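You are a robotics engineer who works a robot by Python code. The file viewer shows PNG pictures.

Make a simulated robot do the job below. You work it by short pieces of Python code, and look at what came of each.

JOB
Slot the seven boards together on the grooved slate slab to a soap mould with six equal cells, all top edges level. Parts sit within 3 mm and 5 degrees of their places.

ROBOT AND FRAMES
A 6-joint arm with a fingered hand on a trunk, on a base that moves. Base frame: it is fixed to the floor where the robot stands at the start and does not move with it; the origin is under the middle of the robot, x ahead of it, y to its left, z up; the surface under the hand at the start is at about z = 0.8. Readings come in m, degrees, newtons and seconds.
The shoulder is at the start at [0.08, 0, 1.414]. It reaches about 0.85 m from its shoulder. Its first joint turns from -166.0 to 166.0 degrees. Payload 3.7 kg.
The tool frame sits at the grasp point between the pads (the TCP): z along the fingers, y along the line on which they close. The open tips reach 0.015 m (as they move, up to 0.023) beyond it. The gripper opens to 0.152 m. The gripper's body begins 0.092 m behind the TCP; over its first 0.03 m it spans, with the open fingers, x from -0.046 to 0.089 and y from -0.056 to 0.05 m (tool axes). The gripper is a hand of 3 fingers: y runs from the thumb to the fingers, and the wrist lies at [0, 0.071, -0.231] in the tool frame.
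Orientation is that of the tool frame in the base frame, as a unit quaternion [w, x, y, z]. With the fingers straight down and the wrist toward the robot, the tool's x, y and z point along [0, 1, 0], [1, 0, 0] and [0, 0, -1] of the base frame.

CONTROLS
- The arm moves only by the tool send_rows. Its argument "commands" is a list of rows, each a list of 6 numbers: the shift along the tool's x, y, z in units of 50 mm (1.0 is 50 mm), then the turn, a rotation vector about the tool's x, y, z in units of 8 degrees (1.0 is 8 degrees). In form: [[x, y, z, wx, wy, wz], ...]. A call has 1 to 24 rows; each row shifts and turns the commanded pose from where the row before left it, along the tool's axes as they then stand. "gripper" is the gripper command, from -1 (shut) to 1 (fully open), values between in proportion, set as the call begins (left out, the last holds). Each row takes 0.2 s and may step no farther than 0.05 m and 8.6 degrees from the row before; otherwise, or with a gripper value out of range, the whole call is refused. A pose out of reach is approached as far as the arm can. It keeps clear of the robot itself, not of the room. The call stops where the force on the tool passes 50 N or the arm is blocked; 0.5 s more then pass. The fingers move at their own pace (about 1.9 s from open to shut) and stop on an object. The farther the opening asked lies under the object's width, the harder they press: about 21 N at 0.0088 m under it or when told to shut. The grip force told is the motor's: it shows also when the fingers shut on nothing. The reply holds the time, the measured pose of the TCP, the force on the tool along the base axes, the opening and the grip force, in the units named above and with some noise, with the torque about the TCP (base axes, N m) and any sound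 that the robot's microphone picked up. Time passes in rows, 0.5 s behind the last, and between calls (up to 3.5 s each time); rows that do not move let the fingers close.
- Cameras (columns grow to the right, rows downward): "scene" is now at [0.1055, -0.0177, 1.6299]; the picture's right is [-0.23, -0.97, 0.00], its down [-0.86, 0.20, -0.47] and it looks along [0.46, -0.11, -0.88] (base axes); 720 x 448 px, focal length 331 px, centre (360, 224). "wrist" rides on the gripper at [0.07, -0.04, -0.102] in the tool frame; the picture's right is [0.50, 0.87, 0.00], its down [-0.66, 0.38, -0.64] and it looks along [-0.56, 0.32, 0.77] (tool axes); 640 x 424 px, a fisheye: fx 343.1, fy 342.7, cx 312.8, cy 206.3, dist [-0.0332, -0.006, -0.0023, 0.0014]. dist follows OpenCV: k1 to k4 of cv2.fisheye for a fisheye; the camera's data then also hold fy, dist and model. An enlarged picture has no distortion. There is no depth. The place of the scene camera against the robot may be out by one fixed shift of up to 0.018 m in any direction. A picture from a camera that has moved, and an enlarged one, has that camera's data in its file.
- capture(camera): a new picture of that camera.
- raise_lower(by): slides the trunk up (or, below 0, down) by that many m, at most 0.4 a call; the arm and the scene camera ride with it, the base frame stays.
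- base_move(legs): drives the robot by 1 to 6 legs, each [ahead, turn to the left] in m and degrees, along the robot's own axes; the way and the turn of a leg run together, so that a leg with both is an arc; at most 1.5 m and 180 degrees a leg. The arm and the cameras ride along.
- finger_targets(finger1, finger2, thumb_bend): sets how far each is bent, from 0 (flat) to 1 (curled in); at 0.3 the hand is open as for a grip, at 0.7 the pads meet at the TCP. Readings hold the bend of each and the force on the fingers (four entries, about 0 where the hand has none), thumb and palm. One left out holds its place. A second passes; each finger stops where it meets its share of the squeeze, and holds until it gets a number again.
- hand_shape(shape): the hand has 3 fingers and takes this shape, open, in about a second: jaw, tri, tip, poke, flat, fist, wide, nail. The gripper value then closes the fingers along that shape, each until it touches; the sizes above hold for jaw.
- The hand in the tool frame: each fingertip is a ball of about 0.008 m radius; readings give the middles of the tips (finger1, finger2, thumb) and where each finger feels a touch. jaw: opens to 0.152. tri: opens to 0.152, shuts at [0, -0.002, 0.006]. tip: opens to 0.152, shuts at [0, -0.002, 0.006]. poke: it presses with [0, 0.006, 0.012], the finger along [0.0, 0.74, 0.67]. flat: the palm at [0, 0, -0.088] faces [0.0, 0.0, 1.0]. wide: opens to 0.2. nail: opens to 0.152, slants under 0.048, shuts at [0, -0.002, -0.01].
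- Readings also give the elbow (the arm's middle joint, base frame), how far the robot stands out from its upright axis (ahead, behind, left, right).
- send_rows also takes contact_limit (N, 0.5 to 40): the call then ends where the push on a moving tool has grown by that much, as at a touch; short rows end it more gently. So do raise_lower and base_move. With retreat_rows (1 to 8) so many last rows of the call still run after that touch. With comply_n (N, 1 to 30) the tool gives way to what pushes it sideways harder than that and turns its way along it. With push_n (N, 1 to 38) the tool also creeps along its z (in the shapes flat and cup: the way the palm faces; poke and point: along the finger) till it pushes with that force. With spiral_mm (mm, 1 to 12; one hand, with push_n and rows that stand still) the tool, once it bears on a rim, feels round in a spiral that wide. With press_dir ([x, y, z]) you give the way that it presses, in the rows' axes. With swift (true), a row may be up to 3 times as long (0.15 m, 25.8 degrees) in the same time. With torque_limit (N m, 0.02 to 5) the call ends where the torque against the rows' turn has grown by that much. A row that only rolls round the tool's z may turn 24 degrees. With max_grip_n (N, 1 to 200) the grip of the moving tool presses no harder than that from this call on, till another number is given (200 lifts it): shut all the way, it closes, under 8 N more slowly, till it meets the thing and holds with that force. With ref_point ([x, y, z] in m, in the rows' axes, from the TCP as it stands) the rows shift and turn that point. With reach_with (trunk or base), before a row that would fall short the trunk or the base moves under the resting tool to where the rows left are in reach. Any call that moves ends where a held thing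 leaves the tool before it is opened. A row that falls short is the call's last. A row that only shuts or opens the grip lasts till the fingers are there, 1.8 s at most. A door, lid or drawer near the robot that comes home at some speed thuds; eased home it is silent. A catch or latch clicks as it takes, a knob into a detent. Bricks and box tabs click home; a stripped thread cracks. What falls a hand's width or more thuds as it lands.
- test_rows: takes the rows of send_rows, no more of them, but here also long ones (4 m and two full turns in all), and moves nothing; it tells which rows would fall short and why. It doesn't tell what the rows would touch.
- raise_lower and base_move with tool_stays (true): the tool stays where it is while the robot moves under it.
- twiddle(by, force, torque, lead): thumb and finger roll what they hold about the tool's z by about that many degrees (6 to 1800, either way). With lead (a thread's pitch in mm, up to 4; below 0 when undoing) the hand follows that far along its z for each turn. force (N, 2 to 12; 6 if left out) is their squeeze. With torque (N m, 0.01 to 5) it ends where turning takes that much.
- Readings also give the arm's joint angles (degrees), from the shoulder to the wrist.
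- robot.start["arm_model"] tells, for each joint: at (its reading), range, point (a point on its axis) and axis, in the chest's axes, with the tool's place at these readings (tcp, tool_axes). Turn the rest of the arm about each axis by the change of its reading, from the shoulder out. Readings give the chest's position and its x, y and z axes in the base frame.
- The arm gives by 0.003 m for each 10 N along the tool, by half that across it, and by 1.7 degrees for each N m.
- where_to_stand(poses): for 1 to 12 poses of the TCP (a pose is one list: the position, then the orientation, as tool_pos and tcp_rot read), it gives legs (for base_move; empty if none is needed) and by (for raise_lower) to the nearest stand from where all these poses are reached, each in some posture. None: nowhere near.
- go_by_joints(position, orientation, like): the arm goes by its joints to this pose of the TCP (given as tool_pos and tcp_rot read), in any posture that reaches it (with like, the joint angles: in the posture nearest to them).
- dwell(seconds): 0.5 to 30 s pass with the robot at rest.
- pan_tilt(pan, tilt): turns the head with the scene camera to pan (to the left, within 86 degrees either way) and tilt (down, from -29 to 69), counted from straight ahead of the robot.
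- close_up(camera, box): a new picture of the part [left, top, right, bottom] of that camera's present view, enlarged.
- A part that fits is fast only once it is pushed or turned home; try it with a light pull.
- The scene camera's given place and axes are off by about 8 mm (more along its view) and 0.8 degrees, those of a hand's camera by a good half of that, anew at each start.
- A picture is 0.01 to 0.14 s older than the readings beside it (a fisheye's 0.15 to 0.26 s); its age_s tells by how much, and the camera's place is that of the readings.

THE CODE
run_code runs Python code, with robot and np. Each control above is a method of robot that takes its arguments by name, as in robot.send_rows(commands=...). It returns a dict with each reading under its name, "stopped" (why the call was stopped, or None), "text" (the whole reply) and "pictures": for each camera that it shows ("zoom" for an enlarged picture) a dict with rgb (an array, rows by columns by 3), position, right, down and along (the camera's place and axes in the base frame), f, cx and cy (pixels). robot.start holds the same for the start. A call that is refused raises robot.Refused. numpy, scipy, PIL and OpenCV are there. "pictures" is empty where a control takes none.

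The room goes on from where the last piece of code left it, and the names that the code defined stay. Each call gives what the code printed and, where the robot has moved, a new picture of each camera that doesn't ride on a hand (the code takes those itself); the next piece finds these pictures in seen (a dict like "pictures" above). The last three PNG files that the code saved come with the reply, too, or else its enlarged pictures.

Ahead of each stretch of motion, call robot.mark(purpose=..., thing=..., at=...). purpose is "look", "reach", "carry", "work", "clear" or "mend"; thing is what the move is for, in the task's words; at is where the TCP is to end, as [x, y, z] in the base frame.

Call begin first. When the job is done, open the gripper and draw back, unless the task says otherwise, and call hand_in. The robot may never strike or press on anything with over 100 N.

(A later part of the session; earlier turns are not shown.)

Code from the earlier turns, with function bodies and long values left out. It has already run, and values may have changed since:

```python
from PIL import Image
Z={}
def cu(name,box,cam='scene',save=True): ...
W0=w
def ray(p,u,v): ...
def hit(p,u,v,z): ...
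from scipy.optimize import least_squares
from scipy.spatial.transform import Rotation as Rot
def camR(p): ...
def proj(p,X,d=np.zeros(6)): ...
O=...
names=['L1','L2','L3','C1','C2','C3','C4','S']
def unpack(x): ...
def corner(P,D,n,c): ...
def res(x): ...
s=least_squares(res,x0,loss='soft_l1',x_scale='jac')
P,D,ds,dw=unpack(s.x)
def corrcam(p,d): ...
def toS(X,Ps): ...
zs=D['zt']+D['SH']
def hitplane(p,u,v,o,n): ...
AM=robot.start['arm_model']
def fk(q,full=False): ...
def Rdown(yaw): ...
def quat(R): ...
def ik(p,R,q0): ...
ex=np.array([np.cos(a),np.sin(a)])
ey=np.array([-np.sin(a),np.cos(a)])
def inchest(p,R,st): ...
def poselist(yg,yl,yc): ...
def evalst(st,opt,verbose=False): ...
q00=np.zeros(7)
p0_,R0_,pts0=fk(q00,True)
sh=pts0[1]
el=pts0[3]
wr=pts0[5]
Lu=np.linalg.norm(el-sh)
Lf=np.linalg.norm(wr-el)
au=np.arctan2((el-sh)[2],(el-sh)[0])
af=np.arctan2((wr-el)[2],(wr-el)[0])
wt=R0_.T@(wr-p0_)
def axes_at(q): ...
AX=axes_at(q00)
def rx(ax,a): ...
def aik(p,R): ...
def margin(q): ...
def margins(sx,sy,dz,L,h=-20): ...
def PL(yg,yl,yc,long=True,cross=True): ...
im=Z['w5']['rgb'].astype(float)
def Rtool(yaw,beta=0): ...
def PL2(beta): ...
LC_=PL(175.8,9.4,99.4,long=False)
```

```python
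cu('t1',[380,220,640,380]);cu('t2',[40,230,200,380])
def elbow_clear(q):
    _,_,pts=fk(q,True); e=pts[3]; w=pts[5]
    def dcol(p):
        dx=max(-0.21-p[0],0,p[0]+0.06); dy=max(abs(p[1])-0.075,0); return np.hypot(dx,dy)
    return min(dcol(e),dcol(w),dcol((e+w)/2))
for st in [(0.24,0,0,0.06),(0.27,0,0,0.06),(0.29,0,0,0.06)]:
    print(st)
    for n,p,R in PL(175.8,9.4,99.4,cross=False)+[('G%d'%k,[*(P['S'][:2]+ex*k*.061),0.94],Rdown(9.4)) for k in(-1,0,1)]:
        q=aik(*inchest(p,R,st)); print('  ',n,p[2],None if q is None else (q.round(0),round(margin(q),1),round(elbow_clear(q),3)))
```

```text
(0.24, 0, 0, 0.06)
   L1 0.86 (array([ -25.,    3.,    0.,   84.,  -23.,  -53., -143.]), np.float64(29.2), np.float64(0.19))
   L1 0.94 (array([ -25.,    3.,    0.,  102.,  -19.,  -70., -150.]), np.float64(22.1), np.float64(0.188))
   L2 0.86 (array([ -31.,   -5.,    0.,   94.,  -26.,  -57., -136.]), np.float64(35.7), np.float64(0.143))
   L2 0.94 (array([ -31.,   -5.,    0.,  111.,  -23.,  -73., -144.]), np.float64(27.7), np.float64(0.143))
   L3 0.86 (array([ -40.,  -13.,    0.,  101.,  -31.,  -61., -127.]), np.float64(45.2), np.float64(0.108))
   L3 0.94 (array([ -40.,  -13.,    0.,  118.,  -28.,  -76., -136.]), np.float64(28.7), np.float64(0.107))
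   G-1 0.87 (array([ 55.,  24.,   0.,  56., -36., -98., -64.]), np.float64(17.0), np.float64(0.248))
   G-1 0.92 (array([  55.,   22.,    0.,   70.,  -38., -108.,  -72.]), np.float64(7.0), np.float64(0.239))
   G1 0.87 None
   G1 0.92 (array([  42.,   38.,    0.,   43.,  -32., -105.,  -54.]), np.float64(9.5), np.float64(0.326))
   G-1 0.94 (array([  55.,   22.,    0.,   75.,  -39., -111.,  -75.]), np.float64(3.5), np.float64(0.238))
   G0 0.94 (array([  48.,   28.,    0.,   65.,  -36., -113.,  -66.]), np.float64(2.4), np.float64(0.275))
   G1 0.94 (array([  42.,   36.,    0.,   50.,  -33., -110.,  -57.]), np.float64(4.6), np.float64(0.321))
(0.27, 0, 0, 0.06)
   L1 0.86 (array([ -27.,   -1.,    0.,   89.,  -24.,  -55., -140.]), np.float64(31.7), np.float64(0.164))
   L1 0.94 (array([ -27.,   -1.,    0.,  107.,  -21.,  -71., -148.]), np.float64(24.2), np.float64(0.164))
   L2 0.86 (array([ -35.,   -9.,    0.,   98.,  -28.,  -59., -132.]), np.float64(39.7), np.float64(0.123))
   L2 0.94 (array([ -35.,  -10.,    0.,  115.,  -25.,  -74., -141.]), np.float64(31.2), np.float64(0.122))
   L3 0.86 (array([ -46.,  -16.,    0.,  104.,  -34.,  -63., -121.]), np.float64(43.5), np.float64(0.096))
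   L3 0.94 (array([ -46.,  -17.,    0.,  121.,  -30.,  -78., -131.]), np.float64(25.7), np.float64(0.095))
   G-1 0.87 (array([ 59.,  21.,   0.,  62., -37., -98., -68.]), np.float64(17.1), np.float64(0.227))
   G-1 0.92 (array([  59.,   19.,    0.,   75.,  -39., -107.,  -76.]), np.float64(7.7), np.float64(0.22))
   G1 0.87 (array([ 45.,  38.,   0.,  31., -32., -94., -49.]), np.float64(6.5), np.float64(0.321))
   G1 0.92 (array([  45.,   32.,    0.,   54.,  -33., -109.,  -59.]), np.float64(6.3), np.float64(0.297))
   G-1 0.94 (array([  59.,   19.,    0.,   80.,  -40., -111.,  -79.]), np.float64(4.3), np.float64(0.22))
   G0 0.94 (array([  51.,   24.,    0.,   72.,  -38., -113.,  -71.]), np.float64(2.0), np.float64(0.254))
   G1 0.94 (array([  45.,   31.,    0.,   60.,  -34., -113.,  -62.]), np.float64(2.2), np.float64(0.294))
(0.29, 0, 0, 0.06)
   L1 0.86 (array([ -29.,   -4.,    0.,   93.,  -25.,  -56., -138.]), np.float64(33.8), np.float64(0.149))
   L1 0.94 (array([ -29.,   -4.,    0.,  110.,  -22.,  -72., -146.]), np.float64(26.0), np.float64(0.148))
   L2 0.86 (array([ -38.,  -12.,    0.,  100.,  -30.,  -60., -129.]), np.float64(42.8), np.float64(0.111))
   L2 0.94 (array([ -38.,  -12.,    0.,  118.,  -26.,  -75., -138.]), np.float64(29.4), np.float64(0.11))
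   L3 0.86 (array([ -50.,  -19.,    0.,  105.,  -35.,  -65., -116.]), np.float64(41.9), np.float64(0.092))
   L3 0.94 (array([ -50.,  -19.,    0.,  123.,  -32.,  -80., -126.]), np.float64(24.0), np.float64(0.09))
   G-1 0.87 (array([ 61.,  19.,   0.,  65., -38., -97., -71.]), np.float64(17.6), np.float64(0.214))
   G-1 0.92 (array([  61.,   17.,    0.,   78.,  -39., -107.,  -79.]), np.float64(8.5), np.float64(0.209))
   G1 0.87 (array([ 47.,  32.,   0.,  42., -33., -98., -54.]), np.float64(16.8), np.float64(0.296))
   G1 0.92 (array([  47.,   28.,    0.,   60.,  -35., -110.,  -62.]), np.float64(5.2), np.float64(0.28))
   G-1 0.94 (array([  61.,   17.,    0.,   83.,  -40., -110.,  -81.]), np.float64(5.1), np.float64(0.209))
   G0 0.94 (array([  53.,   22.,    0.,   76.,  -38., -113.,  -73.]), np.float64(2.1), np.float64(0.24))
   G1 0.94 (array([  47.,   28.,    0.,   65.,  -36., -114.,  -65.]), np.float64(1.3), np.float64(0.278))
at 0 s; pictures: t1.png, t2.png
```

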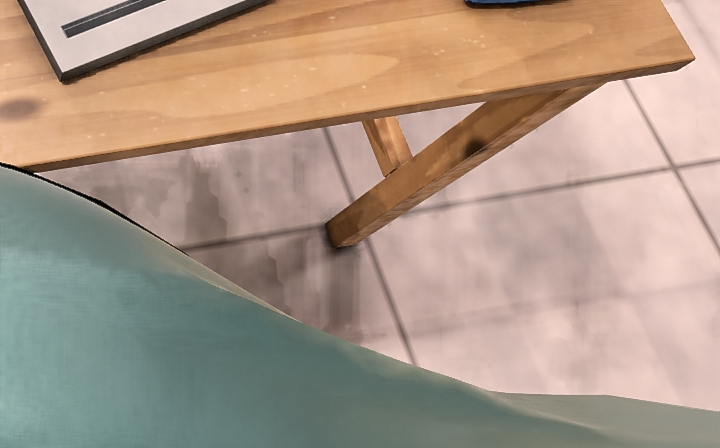

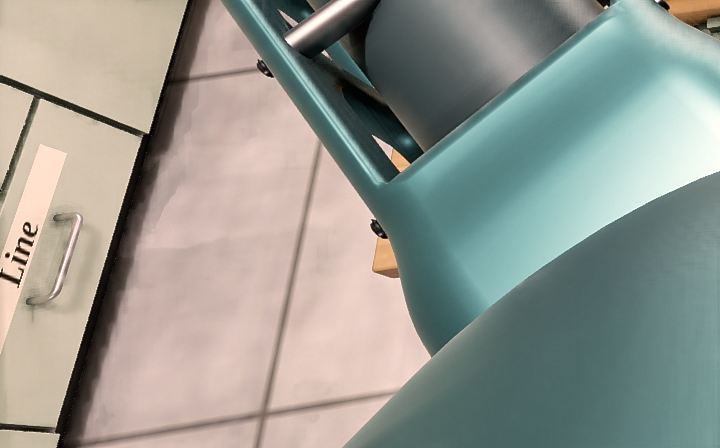

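```python
def show(r,keys=('stopped','time','tool_pos','tcp_rot','wrist_force','ft_torque','opening','gripper_force','joint angles','robot x, y, heading','chest position')):
    print({k:(np.array(r[k]).tolist() if k in r and r[k] is not None else None) for k in keys})
robot.mark(purpose='reach',thing='thin long board',at=[0.676,0.127,0.98])
r=robot.raise_lower(by=0.06);show(r)
r=robot.base_move(legs=[[0.275,0.0]]);print(r['text'])
last=r
```

```text
{'stopped': None, 'time': 1.3, 'tool_pos': [0.4991, 0.3315, 1.1218], 'tcp_rot': [0.001, 0.707, 0.707, 0.0], 'wrist_force': [0.3, -0.7, -0.9], 'ft_torque': [0.01, -0.02, 0.01], 'opening': 0.152, 'gripper_force': 0.1, 'joint angles': [-34.0, 77.2, 0.0, 2.5, 22.9, -112.7, 36.6], 'robot x, y, heading': [0.0006, 0.0012, -0.0], 'chest position': [0.0008, 0.0011, 1.4749]}
time: 3.8
tool_pos: [0.7764, 0.332, 1.1207]
tcp_rot: [0.0, 0.707, 0.707, 0.0]
wrist_force: [-0.3, -1.6, -0.9]
ft_torque: [-0.01, 0.01, -0.01]
opening: 0.152
gripper_force: 0.2
shape: jaw
bend: [0.3, 0.3, 0.3]
finger forces: [0.1, 0.1, 0.0, 0.1, 0.0, 0.0]
fingertips: [[0.0734, 0.0425, 0.006], [-0.0727, 0.042, 0.0063], [0.0002, -0.084, 0.006]]
joint angles: [-34.0, 77.2, 0.0, 2.4, 22.9, -112.7, 36.6]
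elbow: [0.6337, 0.1906, 1.4351]
trunk travel left (down, up): [-0.835, 0.005]
robot x, y, heading: [0.2747, -0.0045, 0.2]
stands out: [0.634, 0.268, 0.427, 0.304]
chest position: [0.2768, -0.0005, 1.4753]
chest axes: [[1.0, -0.0001, -0.0017], [0.0001, 1.0, -0.0002], [0.0017, 0.0002, 1.0]]
head pan, tilt: [-13.3, 62.1]
at 4 s; pictures: scene
```

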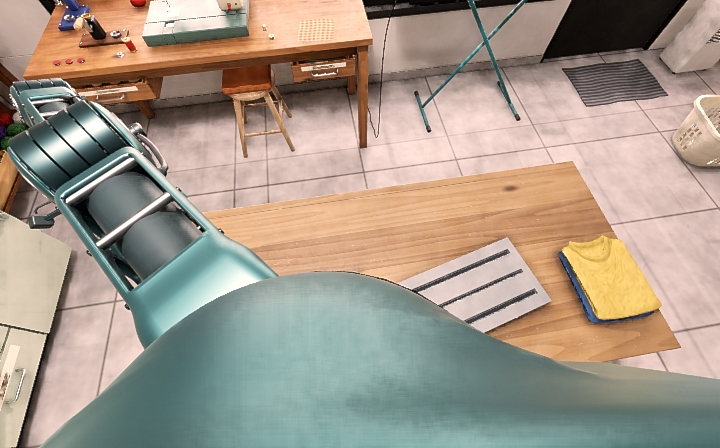

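```python
WP=[dict(W0,tp=np.array(robot.start['tool_pos']),tq=np.array(robot.start['tcp_rot']))]
r=robot.capture(camera='wrist');print(r['text'],r.keys());W1=r['pictures']['wrist'];Image.fromarray(W1['rgb']).save('w.png')
SC1=seen['scene']
st1=(0.2768,-0.0005,0,0.0593)
pt=np.array([0.676,0.127,0.975]);Rt=Rdown(175.8)
qg=aik(*inchest(pt,Rt,st1));print(qg)
qa=np.array(last['joint angles'])
for t in np.linspace(0,1,9): print((fk(qa+(qg-qa)*t)[0]+[st1[0],0,1.475]).round(3))
```

```text
taken dict_keys(['stopped', 'text', 'taken', 'pictures'])
[ -28.1041   -1.1733    0.      114.6768  -20.4908  -78.8901 -150.0493]
[0.777 0.331 1.121]
[0.81  0.359 1.078]
[0.823 0.375 1.048]
[0.815 0.376 1.024]
[0.79  0.358 1.003]
[0.758 0.322 0.983]
[0.724 0.269 0.966]
[0.697 0.203 0.961]
[0.676 0.128 0.975]
at 4 s; pictures: w.png
```

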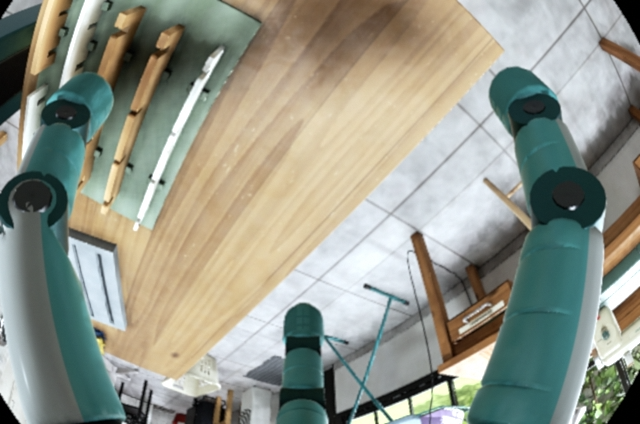

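```python
pt=np.array([0.676,0.127,0.98])
qg=aik(*inchest(pt,Rt,st1))
r=robot.go_by_joints(position=pt.tolist(),orientation=[float(v) for v in quat(Rt)],like=qg.round(1).tolist());print(r['text']);last=r
r=robot.capture(camera='wrist');W2=r['pictures']['wrist'];Image.fromarray(W2['rgb']).save('w.png')
print({k:v for k,v in W2.items() if k!='rgb'})
```

```text
time: 7.9
tool_pos: [0.676, 0.1273, 0.9794]
tcp_rot: [-0.001, -0.679, 0.734, 0.002]
wrist_force: [-0.3, -0.2, -0.7]
ft_torque: [0.04, -0.01, 0.02]
opening: 0.152
gripper_force: 0.1
shape: jaw
bend: [0.3, 0.3, 0.3]
finger forces: [0.1, 0.0, 0.0, 0.0, 0.0, 0.1]
fingertips: [[0.0734, 0.0425, 0.006], [-0.0727, 0.042, 0.0063], [0.0002, -0.084, 0.006]]
joint angles: [-27.7, -0.7, 0.0, 115.2, -20.1, -79.8, -150.6]
elbow: [0.3811, 0.0154, 1.1347]
trunk travel left (down, up): [-0.835, 0.005]
robot x, y, heading: [0.2747, -0.0045, 0.2]
stands out: [0.495, 0.268, 0.304, 0.304]
chest position: [0.2753, 0.0002, 1.4756]
chest axes: [[1.0, -0.0001, 0.0], [0.0001, 1.0, 0.0], [0.0, 0.0, 1.0]]
head pan, tilt: [-13.3, 62.1]
{'position': array([0.7116, 0.0539, 1.0824]), 'right': array([-0.9011, -0.4337,  0.002 ]), 'down': array([-0.3298,  0.6883,  0.6462]), 'along': array([-0.2817,  0.5816, -0.7631]), 'f': 343.1, 'cx': 312.8, 'cy': 206.3, 'fy': 342.7, 'dist': array([-0.0332, -0.006 , -0.0023,  0.0014]), 'model': 'fisheye', 'age_s': 0.21}
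at 8 s; pictures: scene, w.png
```

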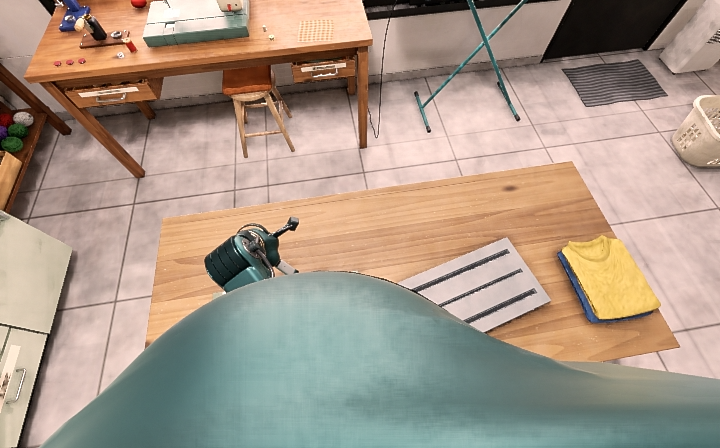

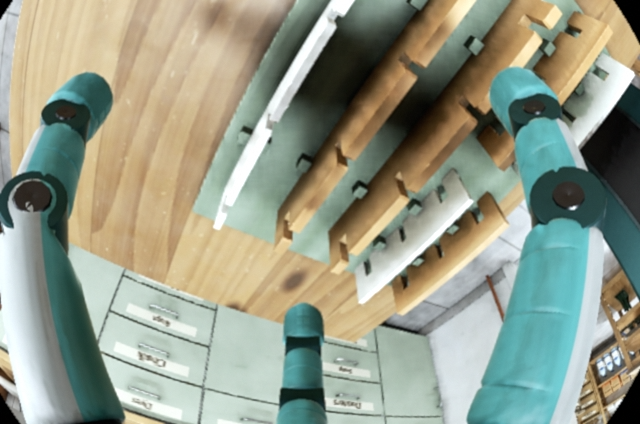

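```python
import cv2
for i in range(4):
    w=robot.capture(camera='wrist')['pictures']['wrist'];print(w['position'],w['right'],w['along'])
cu('a1',[190,100,350,260],'wrist',False);cu('a2',[260,0,420,150],'wrist',False);cu('a3',[320,150,520,320],'wrist',False);cu('a4',[400,0,600,160],'wrist',False)
G=dict(LL=.300,LC=.170,tk=.010,tn=.006,HL=.054,HC=.049,sd=.025,s1=.0417,s2=.1267,gp=.0612,cl=.0006,ch=.0015)
THIN=('L1','C2','C3')
def profile(n,G):
    # outline in (u along, h up), and list of solid rectangles
    wk=G['tk']+G['cl'];wn=G['tn']+G['cl'];c=G['ch']
    if n[0]=='L':
        L,H=G['LL'],G['HL'];sl=[(-G['s2'],wk),(-G['s1'],wn),(G['s1'],wn),(G['s2'],wk)];hb=H-G['sd']
        pts=[(L/2,0),(-L/2,0),(-L/2,H)];rect=[(-L/2,L/2,0,hb)];a=-L/2
        for u,w in sl:
            pts+=[(u-w/2-c,H),(u-w/2,H-c),(u-w/2,hb),(u+w/2,hb),(u+w/2,H-c),(u+w/2+c,H)];rect.append((a,u-w/2,0,H));a=u+w/2
        pts+=[(L/2,H)];rect.append((a,L/2,0,H))
    else:
        L,H=G['LC'],G['HC'];sl=[(G['gp'],wk),(0,wn),(-G['gp'],wk)];hb=G['sd']
        pts=[(-L/2,H),(L/2,H),(L/2,0)];rect=[(-L/2,L/2,hb,H)];a=L/2
        for u,w in sl:
            pts+=[(u+w/2+c,0),(u+w/2,c),(u+w/2,hb),(u-w/2,hb),(u-w/2,c),(u-w/2-c,0)];rect.append((u+w/2,a,0,H));a=u-w/2
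        pts+=[(-L/2,0)];rect.append((-L/2,a,0,H))
    return np.array(pts),rect,(G['tn'] if n in THIN else G['tk'])
def edges_local(n,G):
    # local frame: x across, y along, z up from the bottom
    if n=='S':
        E=[];a,b=G['SW']/2,G['SL']/2
        def loop(x0,a,b,z):
            c=[(x0-a,-b,z),(x0+a,-b,z),(x0+a,b,z),(x0-a,b,z)];return [(c[i],c[(i+1)%4]) for i in range(4)]
        E+=loop(0,a,b,0)
        for k in(-1,0,1): E+=loop(k*G['gp'],(G['mk'] if k else G['mn'])/2,G['mL']/2,0)
        return np.array(E,float)
    pts,rect,T=profile(n,G);E=[]
    for s in(-1,1):
        for i in range(len(pts)):
            a,b=pts[i],pts[(i+1)%len(pts)];E.append(((s*T/2,*a),(s*T/2,*b)))
    for a in pts: E.append(((-T/2,*a),(T/2,*a)))
    return np.array(E,float)
def boxes_local(n,G):
    if n=='S': return [((-G['SW']/2,-G['SL']/2,-.02),(G['SW']/2,G['SL']/2,0))]
    pts,rect,T=profile(n,G);return [((-T/2,a,c),(T/2,b,d)) for a,b,c,d in rect]
G.update(SW=.1975,SL=.346,mk=.015,mn=.0112,mL=.3064)
def pose(x,y,z,yaw): return (np.array([x,y,z],float),Rot.from_euler('z',yaw,degrees=True).as_matrix())
def visible(o,X,scene,G):
    vis=np.ones(len(X),bool)
    for n,(t,R) in scene.items():
        ol=R.T@(o-t);d=(X-o)@R
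        for lo_,hi_ in boxes_local(n,G):
            lo_=np.array(lo_)+1e-4;hi_=np.array(hi_)-1e-4
            with np.errstate(all='ignore'):
                t1=(lo_-ol)/d;t2=(hi_-ol)/d
            tn=np.minimum(t1,t2).max(1);tf=np.maximum(t1,t2).min(1)
            vis&=~((tn<tf)&(tn<1)&(tf>0))
    return vis
def overlay(p,scene,d,fn,G=None,gamma=1,only=None):
    G=G or globals()['G']
    im=p['rgb'].copy()
    if gamma!=1: im=(255*(im/255.)**gamma).astype('uint8')
    im=np.ascontiguousarray(im);o=corrcam(p,d)['position']
    for n,(t,R) in scene.items():
        if only and n not in only: continue
        for a,b in edges_local(n,G):
            m=max(2,int(np.linalg.norm(a-b)/.0012));X=(a+(b-a)*np.linspace(0,1,m)[:,None])@R.T+t
            v=visible(o,X,scene,G)&((X-o)@np.array(p['along'])>0.01)
            for u,w in proj(p,X,d)[v]:
                if 0<=u<im.shape[1] and 0<=w<im.shape[0]: im[min(int(w),im.shape[0]-1),min(int(u),im.shape[1]-1)]=(255,0,0)
    if fn: Image.fromarray(im).save(fn)
    return im
scene={n:pose(P[n][0],P[n][1],D['zm'],P[n][2]) for n in names[:7]};scene['S']=pose(*P['S'][:2],zs,P['S'][2])
for k in('a1','a2','a3'): overlay(Z[k],scene,dw,k+'.png')
```

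```text
[0.7116 0.0539 1.0824] [-0.9011 -0.4337  0.002 ] [-0.2817  0.5816 -0.7631]
[0.7116 0.0539 1.0824] [-0.9011 -0.4337  0.002 ] [-0.2817  0.5816 -0.7631]
[0.7116 0.0539 1.0824] [-0.9011 -0.4337  0.002 ] [-0.2817  0.5816 -0.7631]
[0.7116 0.0539 1.0824] [-0.9011 -0.4337  0.002 ] [-0.2817  0.5816 -0.7631]
at 8 s; pictures: a1.png, a2.png, a3.png
```

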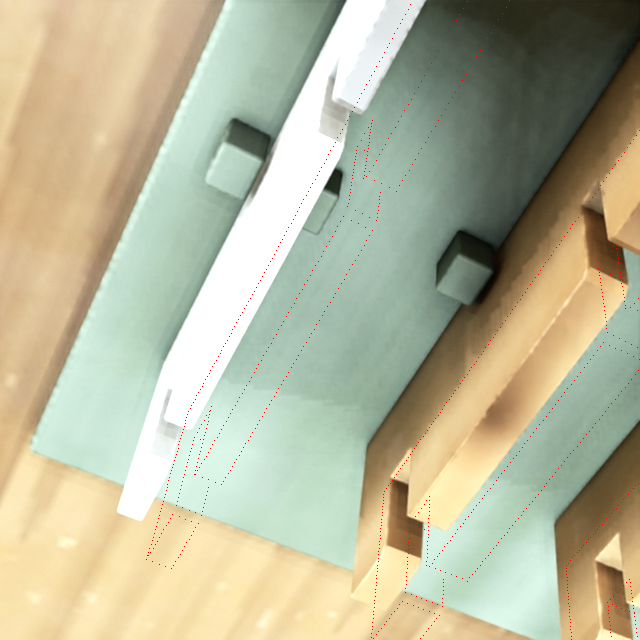

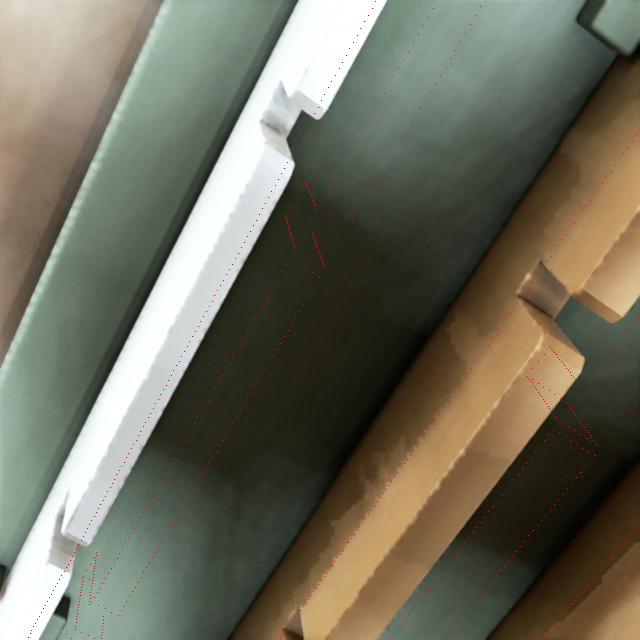

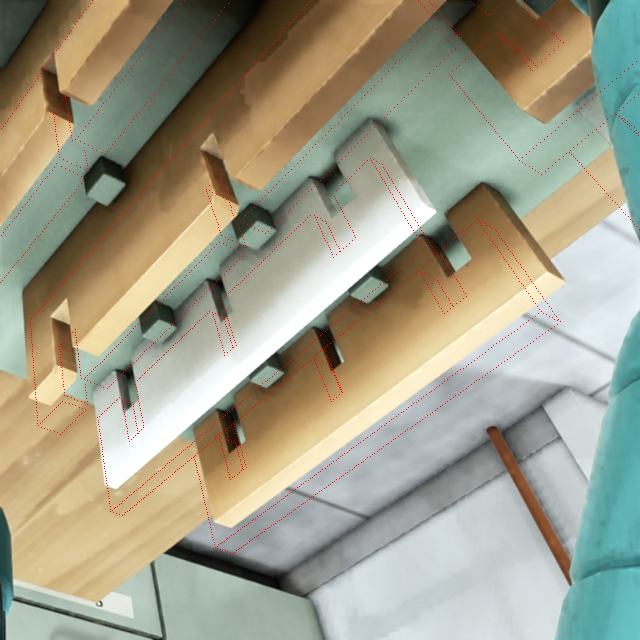

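```python
O+=[('a1','L1',(1,1,1),(118,513)),('a1','L1',(1,-1,1),(141,521)),('a1','L2',(1,1,1),(353,597)),('a1','L2',(1,1,0),(367,445)),('a1','L3',(1,1,0),(556,520)),
('a3','C3',(-1,1,0),(370,117)),('a3','C3',(-1,-1,1),(436,214)),('a3','C3',(1,1,0),(93,388)),('a3','C3',(1,1,1),(107,484)),('a3','C3',(1,-1,1),(118,490)),
('a3','C4',(-1,1,0),(482,182)),('a3','C4',(-1,1,1),(545,272)),('a3','C4',(-1,-1,1),(565,278)),('a3','C4',(1,1,1),(215,522)),('a3','C4',(1,-1,1),(232,528)),
('a3','L3',(1,1,0),(23,288)),('a3','L3',(1,1,1),(31,398)),('a3','L3',(1,-1,1),(50,405))]
def res(x):
    P,D,ds,dw=unpack(x); r=[]
    for im,n,c,uv in O:
        r+=list((proj(Z[im],corner(P,D,n,c),dw if im[0] in 'wa' else ds)[0]-uv)/1.5)
    r+=list(ds[:3]/.010)+list(ds[3:]/np.radians(.6))+list(dw[:3]/.004)+list(dw[3:]/np.radians(.4))
    r+=[(D['zm']-D['zt']-.003)/.002]
    return np.array(r)
s=least_squares(res,s.x,loss='soft_l1',x_scale='jac');P,D,ds,dw=unpack(s.x)
print(P);print({k:round(float(v),4) for k,v in D.items()});print(ds,dw,np.sqrt(np.mean(s.fun**2)))
print(np.sqrt(np.diag(np.linalg.inv(s.jac.T@s.jac)))[24:])
print(s.fun[:2*len(O)].reshape(-1,2)[-18:].round(1).tolist())
zs=D['zt']+D['SH']
sc_=D['LL']/.3
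for k in('LL','LC','tk','tn','HL','HC','SL','SW'):G[k]=float(D[k])
for k in('s1','s2','gp','mL','sd'):G[k]*=sc_
scene={n:pose(P[n][0],P[n][1],D['zm'],P[n][2]) for n in names[:7]};scene['S']=pose(*P['S'][:2],zs,P['S'][2])
for k in('a4','a2','a3'): overlay(Z[k],scene,dw,k+'.png')
```

```text
{'L1': array([ 0.6825,  0.1203, -4.3104]), 'L2': array([ 0.6227,  0.1247, -4.2851]), 'L3': array([ 0.5628,  0.129 , -4.2911]), 'C1': array([ 0.4953,  0.0292, -4.3009]), 'C2': array([ 0.4355,  0.034 , -4.3406]), 'C3': array([ 0.5105,  0.2384, -4.1893]), 'C4': array([ 0.4512,  0.243 , -4.1104]), 'S': array([ 0.5566, -0.3631,  9.24  ])}
{'LL': 0.3029, 'LC': 0.1711, 'tk': 0.0094, 'tn': 0.0055, 'HL': 0.0555, 'HC': 0.0494, 'zm': 0.8189, 'SL': 0.3488, 'SW': 0.1985, 'SH': 0.0208, 'zt': 0.8131}
[ 0.0022 -0.0008 -0.0064  0.0016 -0.0062  0.0064] [-0.0004  0.0032  0.0052  0.0032  0.0132  0.0068] 0.7753249257736786
[0.0024 0.0014 0.0003 0.0003 0.0006 0.0006 0.0067 0.0034 0.0018 0.0014 0.0069 0.005  0.0048 0.0075 0.0038 0.0047 0.0071 0.0018 0.0042 0.0047 0.0024 0.0057
 0.0062]
[[0.1, -1.2], [0.5, -0.8], [0.0, -0.0], [0.2, 0.0], [-0.6, 1.5], [0.1, 0.3], [1.6, -1.3], [-0.1, 2.4], [-0.5, 0.8], [-0.6, -0.8], [-1.2, -0.1], [1.0, 0.1], [-0.0, 2.8], [-0.7, -0.0], [-1.0, -0.3], [-0.2, 1.4], [-0.2, -0.5], [1.6, 0.1]]
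at 8 s; pictures: a4.png, a2.png, a3.png
```

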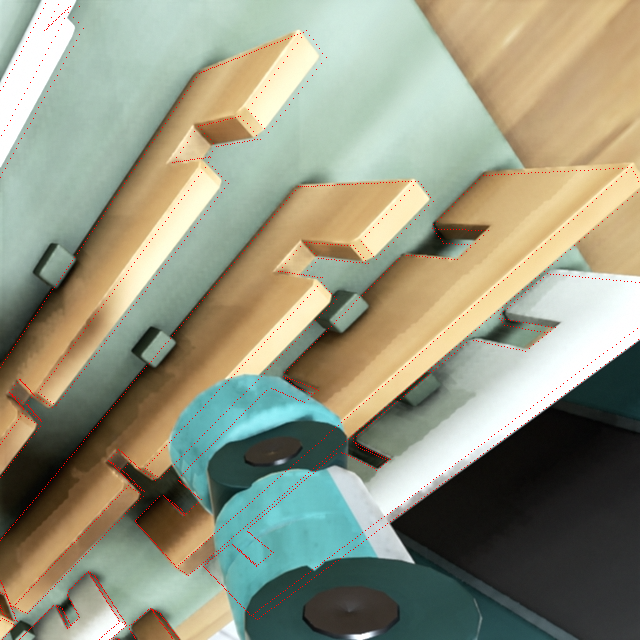

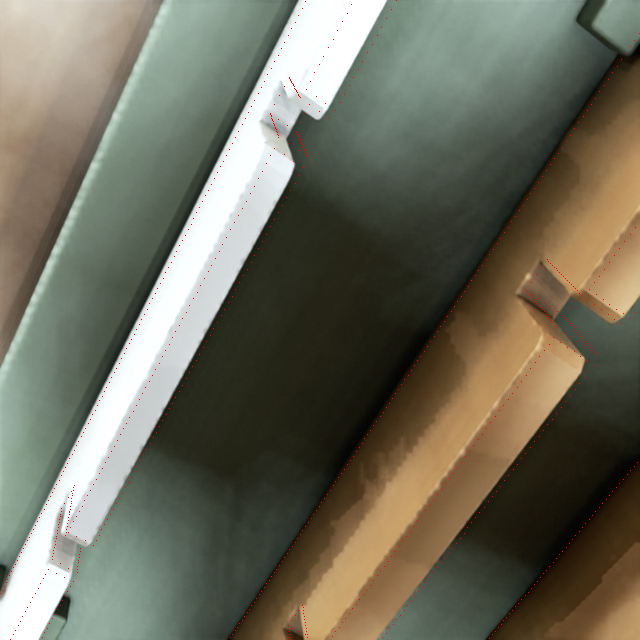

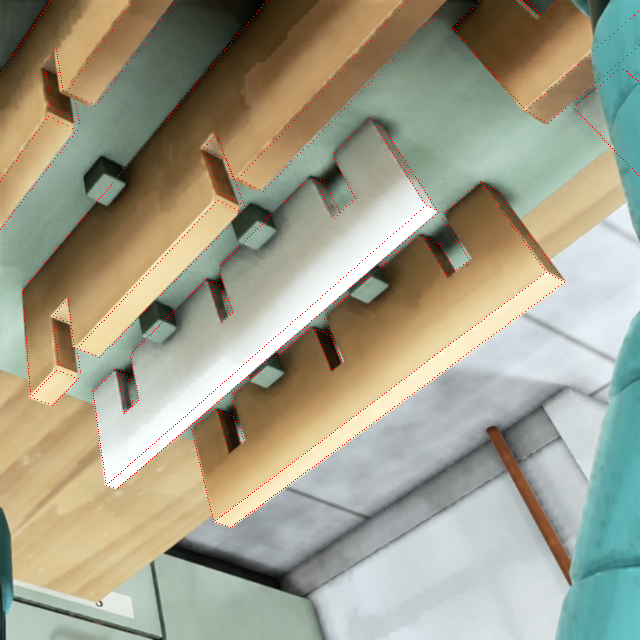

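```python
from scipy.ndimage import map_coordinates, gaussian_filter
def prep(p):
    if '_s' not in p: p['_s']=np.stack([gaussian_filter(p['rgb'][...,c].astype(np.float32),0.9) for c in range(3)],-1)
    return p['_s']
def match(p,d,scene,G,objs,rad=5,step=10,thr=5,maskf=None):
    im=prep(p);o=corrcam(p,d)['position'];out=[];Hh,Ww=im.shape[:2]
    for n in objs:
        t,R=scene[n];E=edges_local(n,G);ei=[];tt=[]
        for i,(a,b) in enumerate(E):
            A_,B_=R@a+t,R@b+t
            dist=min(np.linalg.norm(A_-o),np.linalg.norm(B_-o),np.linalg.norm((A_+B_)/2-o))
            dv=(A_+B_)/2-o;dv/=np.linalg.norm(dv)
            lp=np.linalg.norm(np.cross(B_-A_,dv))/dist*p['f']
            m=min(int(lp/step),60)
            if lp<9: continue
            m=max(m,1);ei+=[i]*m;tt+=list((np.arange(m)+.5)/m)
        if not ei: continue
        ei=np.array(ei);tt=np.array(tt);Xl=E[ei,0]+(E[ei,1]-E[ei,0])*tt[:,None];X=Xl@R.T+t
        dl=(E[ei,1]-E[ei,0]);dl/=np.linalg.norm(dl,axis=1)[:,None]
        ok=((X-o)@np.array(p['along'])>0.02)&visible(o,X,scene,G)
        if maskf is not None: ok&=maskf(o,X)
        uv=proj(p,X,d);tg=proj(p,X+1e-4*dl@R.T,d)-uv;tg/=np.linalg.norm(tg,axis=1)[:,None]+1e-12;nr=np.c_[-tg[:,1],tg[:,0]]
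        m=rad+3;ok&=(uv[:,0]>m)&(uv[:,0]<Ww-m)&(uv[:,1]>m)&(uv[:,1]<Hh-m)
        if not ok.any(): continue
        ei,tt,uv,tg,nr=ei[ok],tt[ok],uv[ok],tg[ok],nr[ok]
        ss=np.arange(-rad-1,rad+1.01,.5)
        prof=0
        for k in(-2,0,2):
            pts=uv[:,None,:]+nr[:,None,:]*ss[None,:,None]+k*tg[:,None,:]-0.5
            prof=prof+np.stack([map_coordinates(im[...,c],[pts[...,1],pts[...,0]],order=1,mode='nearest') for c in range(3)],-1)/3
        g=np.linalg.norm(prof[:,2:]-prof[:,:-2],axis=-1);s2=ss[1:-1]
        j=g.argmax(1);I=np.arange(len(j));good=(j>0)&(j<g.shape[1]-1)&(g[I,j]>thr);j=np.clip(j,1,g.shape[1]-2)
        den=g[I,j-1]-2*g[I,j]+g[I,j+1];off=s2[j]+.5*.5*(g[I,j-1]-g[I,j+1])/np.where(np.abs(den)>1e-6,den,-1)
        if good.any(): out.append(dict(n=n,ei=ei[good],tt=tt[good],uv=(uv+nr*off[:,None])[good],nr=nr[good],w=np.clip(g[I,j][good]/15,.3,1)))
    return out
def edge_res(p,d,scene,EL,ms):
    r=[]
    for m in ms:
        t,R=scene[m['n']];E=EL[m['n']];X=(E[m['ei'],0]+(E[m['ei'],1]-E[m['ei'],0])*m['tt'][:,None])@R.T+t
        r.append(((proj(p,X,d)-m['uv'])*m['nr']).sum(1)*m['w'])
    return np.concatenate(r) if r else np.zeros(0)
Z['W1']=W1
VIEWS=[('r1','s',0),('r2','s',0),('r3','s',0),('s1','s',0),('s2','s',0),('w1','w',1),('w2','w',1),('w3','w',1),('w4','w',1),('W1','w',2),('a1','w',3),('a2','w',3),('a3','w',3),('a4','w',3)]
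GK=['LL','LC','tk','tn','HL','HC','sd','s1','s2','gp','cl','ch','SW','SL','mk','mn','mL']
def unp(x,ng):
    sc={n:pose(x[3*i],x[3*i+1],x[24] if n!='S' else x[25],x[3*i+2]) for i,n in enumerate(names)}
    g=dict(zip(GK,x[26:26+len(GK)]));k=26+len(GK)
    return sc,g,x[k:k+6],x[k+6:k+12],x[k+12:].reshape(-1,6)
def ba(x,VIEWS,rads=(6,4,3),objs=None):
    ng=max(v[2] for v in VIEWS)+1
    if len(x)<26+len(GK)+12+6*ng: x=np.r_[x,np.zeros(26+len(GK)+12+6*ng-len(x))]
    for rad in rads:
        sc,g,ds,dw,nu=unp(x,ng)
        MS=[match(Z[v[0]],(ds if v[1]=='s' else dw)+nu[v[2]],sc,g,v[3] if len(v)>3 else names,rad=rad if Z[v[0]]['f']>500 else min(rad,3),step=14) for v in VIEWS]
        def f(x):
            sc,g,ds,dw,nu=unp(x,ng);EL={n:edges_local(n,g) for n in names}
            r=[edge_res(Z[v[0]],(ds if v[1]=='s' else dw)+nu[v[2]],sc,EL,ms) for v,ms in zip(VIEWS,MS)]
            r=np.concatenate(r);r=np.sign(r)*np.sqrt(np.log1p((r/.8)**2))*.5
            return np.r_[r,ds[:3]/.010,ds[3:]/np.radians(.6),dw[:3]/.004,dw[3:]/np.radians(.4),(nu[:,:3]/.0004).ravel(),(nu[:,3:]/np.radians(.1)).ravel()]
        s=least_squares(f,x,x_scale='jac',max_nfev=12);x=s.x
        print(rad,len(s.fun),np.sqrt(np.mean(s.fun**2)))
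    return x,np.sqrt(np.diag(np.linalg.pinv(s.jac.T@s.jac)))
xb=np.r_[np.concatenate([P[n] for n in names]),D['zm'],zs,[G[k] for k in GK],ds,dw]
import time;t0=time.time()
xb,sd_=ba(xb,VIEWS);print(time.time()-t0)
def rep(xb,sd_):
    sc,g,ds,dw,nu=unp(xb,0);print({n:xb[3*i:3*i+3].round(4).tolist() for i,n in enumerate(names)},xb[24:26],sd_[24:26]);print({k:round(float(v)*1000,2) for k,v in g.items()});print(ds,dw,sd_[49:55]);print(nu)
    return sc,g,ds,dw,nu
scene,G,ds,dw,nu=rep(xb,sd_)
```

```text
6 4025 0.4060413017706477
4 4018 0.33687953973769774
3 3960 0.2867646558388725
22.717286109924316
{'L1': [0.6826, 0.1208, -4.4537], 'L2': [0.6227, 0.1254, -4.4678], 'L3': [0.5628, 0.1301, -4.4737], 'C1': [0.4947, 0.03, -4.4557], 'C2': [0.4348, 0.0348, -4.4529], 'C3': [0.5111, 0.2396, -4.4841], 'C4': [0.4513, 0.2442, -4.464], 'S': [0.5554, -0.364, 9.1068]} [0.8179 0.8323] [0.0039 0.0039]
{'LL': 303.81, 'LC': 171.93, 'tk': 9.88, 'tn': 6.03, 'HL': 55.52, 'HC': 49.52, 'sd': 25.55, 's1': 42.05, 's2': 128.09, 'gp': 62.03, 'cl': 1.02, 'ch': 1.65, 'SW': 200.21, 'SL': 351.13, 'mk': 14.61, 'mn': 10.75, 'mL': 309.97}
[ 0.0011  0.0015 -0.0082  0.0025 -0.0049  0.0089] [0.003  0.0036 0.0044 0.007  0.004  0.0069] [0.0009 0.0025 0.0029 0.0012 0.0028 0.0031]
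[[ 0.      0.     -0.      0.0001 -0.0001  0.0002]
 [ 0.0001  0.0003 -0.0002  0.002   0.0027 -0.0009]
 [-0.     -0.0001 -0.0001  0.0013  0.0004 -0.0006]
 [ 0.     -0.0002  0.0003 -0.0028 -0.0028  0.002 ]]
at 8 s; pictures: none, as the robot has not moved
```

```python
def Rq(q): return Rot.from_quat([q[1],q[2],q[3],q[0]]).as_matrix()
cmd=[pt.copy(),Rt.copy()]
def rows_for(path,start=None):
    p,R=start or cmd;rows=[]
    for p2,R2 in path:
        rows.append(list(R.T@(p2-p)/.05)+list(np.degrees(Rot.from_matrix(R.T@R2).as_rotvec())/8));p,R=p2,R2
    return [[float(v) for v in r] for r in rows]
def line(p2,R2=None,n=None,start=None,step=.03,ease=True):
    p,R=start or cmd;p2=np.array(p2,float);R2=R if R2 is None else R2
    rv=Rot.from_matrix(R.T@R2).as_rotvec()
    n=n or max(1,int(np.ceil(max(np.linalg.norm(p2-p)/step,np.degrees(np.linalg.norm(rv))/6))))
    ts=np.arange(1,n+1)/n
    if ease and n>2: ts=.5*ts+.5*(1-np.cos(np.pi*ts))/2
    return [(p+(p2-p)*t,R@Rot.from_rotvec(rv*t).as_matrix()) for t in ts]
LOG=[]
def go(path,hold=0,quiet=False,**kw):
    global cmd,last
    rows=rows_for(path)+[[0.]*6]*hold
    r=robot.send_rows(commands=rows,**kw);last=r;LOG.append(r['text'])
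    if path: cmd=[path[-1][0].copy(),path[-1][1].copy()]
    pm,Rm=np.array(r['tool_pos']),Rq(r['tcp_rot'])
    print('stop:',r['stopped'],'| t',r['time'],'pos',pm,'err mm',((pm-cmd[0])*1000).round(1),'deg',np.degrees(Rot.from_matrix(Rm@cmd[1].T).as_rotvec()).round(2),'F',r['wrist_force'],'T',r['ft_torque'],'open',r['opening'],'grip',r['gripper_force'])
    if not quiet: print('   tips',r['fingertips'],'q',r['joint angles'],'chest',r['chest position'])
    extra=[l for l in r['text'].split('\n') if l.split(':')[0] not in ('time','tool_pos','tcp_rot','wrist_force','ft_torque','opening','gripper_force','shape','bend','finger forces','fingertips','joint angles','elbow','trunk travel left (down, up)','robot x, y, heading','stands out','chest position','chest axes','head pan, tilt')]
    if extra: print('   ',extra)
    if r['stopped'] or 'comply_n' in kw or 'push_n' in kw: cmd=[pm,Rm]
    return r
def gv(o): return 2*o/.152-1
def snap(fn='w.png'):
    w=robot.capture(camera='wrist')['pictures']['wrist']
    if fn: Image.fromarray(w['rgb']).save(fn)
    return w
Rg=Rdown(175.54);c=scene['L1'][0]
pg=np.r_[c[:2],0]+Rg[:,1]*.0035
robot.mark(purpose='reach',thing='thin long board',at=[pg[0],pg[1],0.856])
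r=go(line([pg[0],pg[1],0.90],Rg,n=7),gripper=gv(.04))
W3=snap()
```

```text
stop: None | t 9.7 pos [0.6775 0.1202 0.9003] err mm [-1.6 -0.8  0.3] deg [-0.01 -0.16  0.  ] F [-0.6, 0.0, -0.4] T [0.0, 0.03, 0.01] open 0.0553 grip 0.0
   tips [[0.0278, 0.0156, 0.007], [-0.0278, 0.0162, 0.0067], [0.0003, -0.0422, 0.0077]] q [-26.7, -2.8, 0.0, 99.9, -21.9, -63.0, -144.9] chest [0.2752, 0.0002, 1.4756]
    ["joints allow a turn about the tool's z of: [90.0, -20.0]"]
at 10 s; pictures: scene, w.png
```

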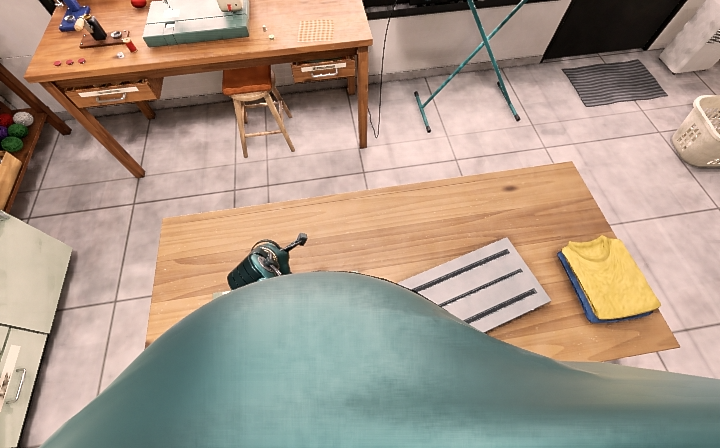

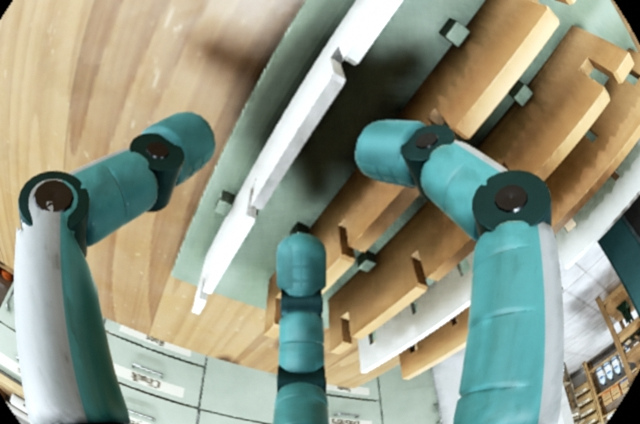

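```python
def toolframe(r=None):
    r=r or last; return np.array(r['tool_pos']),Rq(r['tcp_rot'])
CAMT=np.array([.07,-.04,-.102])
def tool_from_cam(p):
    # tool pose implied by the camera's given pose
    R=camR(p)@CAMR.T; return np.array(p['position'])-R@CAMT,R
tp,tR=toolframe()
CAMR=tR.T@camR(W3);print(CAMR.T,tR.T@(W3['position']-tp))
for w,rr in((W0,robot.start),):
    a,b=toolframe(rr);print((b.T@camR(w)).T,b.T@(w['position']-a))
wc=corrcam(W3,dw)
for uv in[(157,148),(55,195),(213,140),(195,113),(165,115),(135,138),(110,155),(160,210),(200,168),(20,185)]:
    print(uv,[(tR.T@(hitplane(wc,*uv,tp+tR[:,0]*x0,tR[:,0])-tp)).round(4).tolist() for x0 in(0,.01)])
cu('b1',[170,170,330,330],'wrist',False);cu('b2',[230,0,430,190],'wrist',False);cu('b3',[320,210,490,390],'wrist',False);cu('b4',[430,0,630,160],'wrist',False)
VIEWS+=[(k,'w',4) for k in('b1','b2','b3','b4')]
xb,sd_=ba(xb,VIEWS,rads=(10,5,3));scene,G,ds,dw,nu=rep(xb,sd_)
for k in('b1','b2'): overlay(Z[k],scene,dw+nu[4],k+'.png')
```

```text
[[ 0.4994  0.8664 -0.0012]
 [-0.6628  0.3812 -0.6445]
 [-0.5579  0.3227  0.7646]] [ 0.0683 -0.0408 -0.1025]
[[ 0.5012  0.8653  0.0001]
 [-0.6625  0.3838 -0.6432]
 [-0.5566  0.3223  0.7657]] [ 0.0701 -0.0387 -0.1021]
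(157, 148) [[-0.0, -0.0528, -0.0153], [0.01, -0.0501, -0.0286]]
(55, 195) [[-0.0, -0.0699, -0.0493], [0.01, -0.0646, -0.0573]]
(213, 140) [[-0.0, -0.0375, 0.0019], [0.01, -0.0372, -0.014]]
(195, 113) [[0.0, -0.0485, 0.0144], [0.01, -0.0465, -0.0034]]
(165, 115) [[0.0, -0.0577, 0.0044], [0.01, -0.0543, -0.0119]]
(135, 138) [[0.0, -0.0609, -0.0151], [0.01, -0.057, -0.0284]]
(110, 155) [[-0.0, -0.064, -0.0273], [0.01, -0.0596, -0.0387]]
(160, 210) [[0.0, -0.0428, -0.0391], [0.01, -0.0416, -0.0487]]
(200, 168) [[-0.0, -0.0374, -0.016], [0.01, -0.0371, -0.0291]]
(20, 185) [[-0.0, -0.0807, -0.0518], [0.01, -0.0737, -0.0594]]
10 4868 0.504322750891601
5 4767 0.39307299104823396
3 4593 0.3041254527552681
{'L1': [0.6823, 0.1208, -4.5516], 'L2': [0.6225, 0.1255, -4.5489], 'L3': [0.5627, 0.1302, -4.551], 'C1': [0.4946, 0.0304, -4.5282], 'C2': [0.4347, 0.0352, -4.5239], 'C3': [0.5112, 0.2396, -4.5508], 'C4': [0.4515, 0.2443, -4.5433], 'S': [0.5547, -0.363, 9.037]} [0.8186 0.8328] [0.0038 0.0038]
{'LL': 303.36, 'LC': 171.68, 'tk': 9.89, 'tn': 6.0, 'HL': 55.36, 'HC': 49.39, 'sd': 25.49, 's1': 41.95, 's2': 127.9, 'gp': 61.93, 'cl': 1.03, 'ch': 1.61, 'SW': 199.88, 'SL': 350.33, 'mk': 14.59, 'mn': 10.73, 'mL': 309.25}
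[ 0.0008  0.002  -0.0072  0.0029 -0.0051  0.0101] [0.003  0.0039 0.0045 0.0079 0.0045 0.0069] [0.0008 0.0025 0.0029 0.001  0.0027 0.003 ]
[[ 0.      0.     -0.      0.0001 -0.0001  0.0003]
 [ 0.0001  0.0004 -0.0002  0.0012  0.0017  0.0003]
 [-0.0001 -0.0001 -0.0001  0.0012 -0.0005 -0.0006]
 [ 0.0003 -0.0002  0.0002 -0.0036 -0.0038  0.0033]
 [-0.0002 -0.      0.0001  0.0016  0.0028 -0.0026]]
at 10 s; pictures: b1.png, b2.png
```

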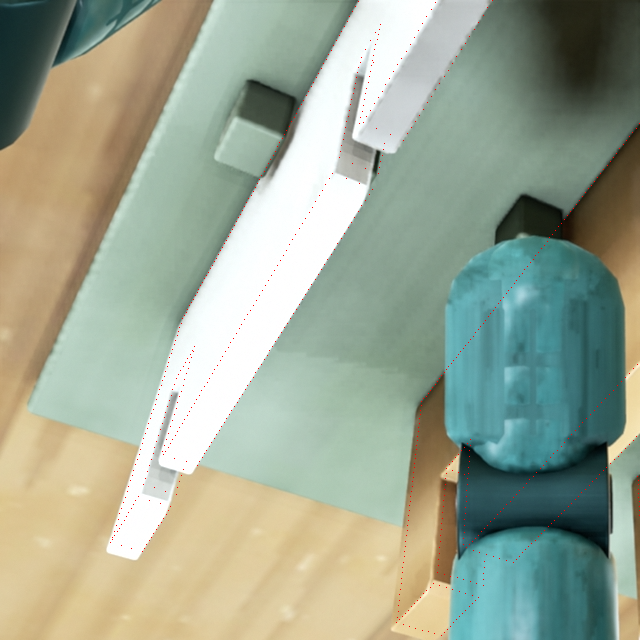

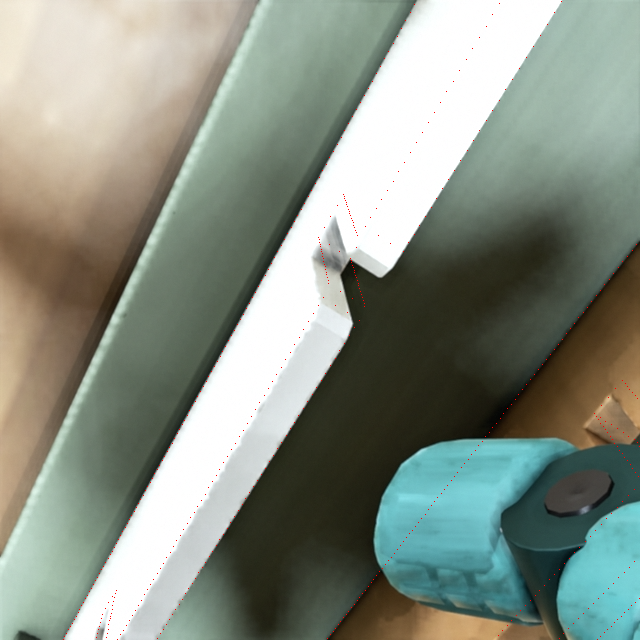

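```python
cu('b5',[295,15,385,105],'wrist',False);cu('b6',[215,165,295,245],'wrist',False);cu('b7',[560,40,640,120],'wrist',False)
for k in('b5','b6','b7'): overlay(Z[k],scene,dw+nu[4],k+'.png',gamma=2 if k!='b7' else 1);print(Z[k]['f'],Z[k]['position'],Z[k]['cx'],Z[k]['cy'],Z[k]['along'])
```

```text
1879.9 [0.7126 0.0489 1.0029] 146.4 1214.3 [-0.2762  0.5812 -0.7654]
2387.5 [0.7126 0.0489 1.0029] 734.2 329.4 [-0.2762  0.5812 -0.7654]
352.1 [0.7126 0.0489 1.0029] -115.3 755.0 [-0.2762  0.5812 -0.7654]
at 10 s; pictures: b5.png, b6.png, b7.png
```

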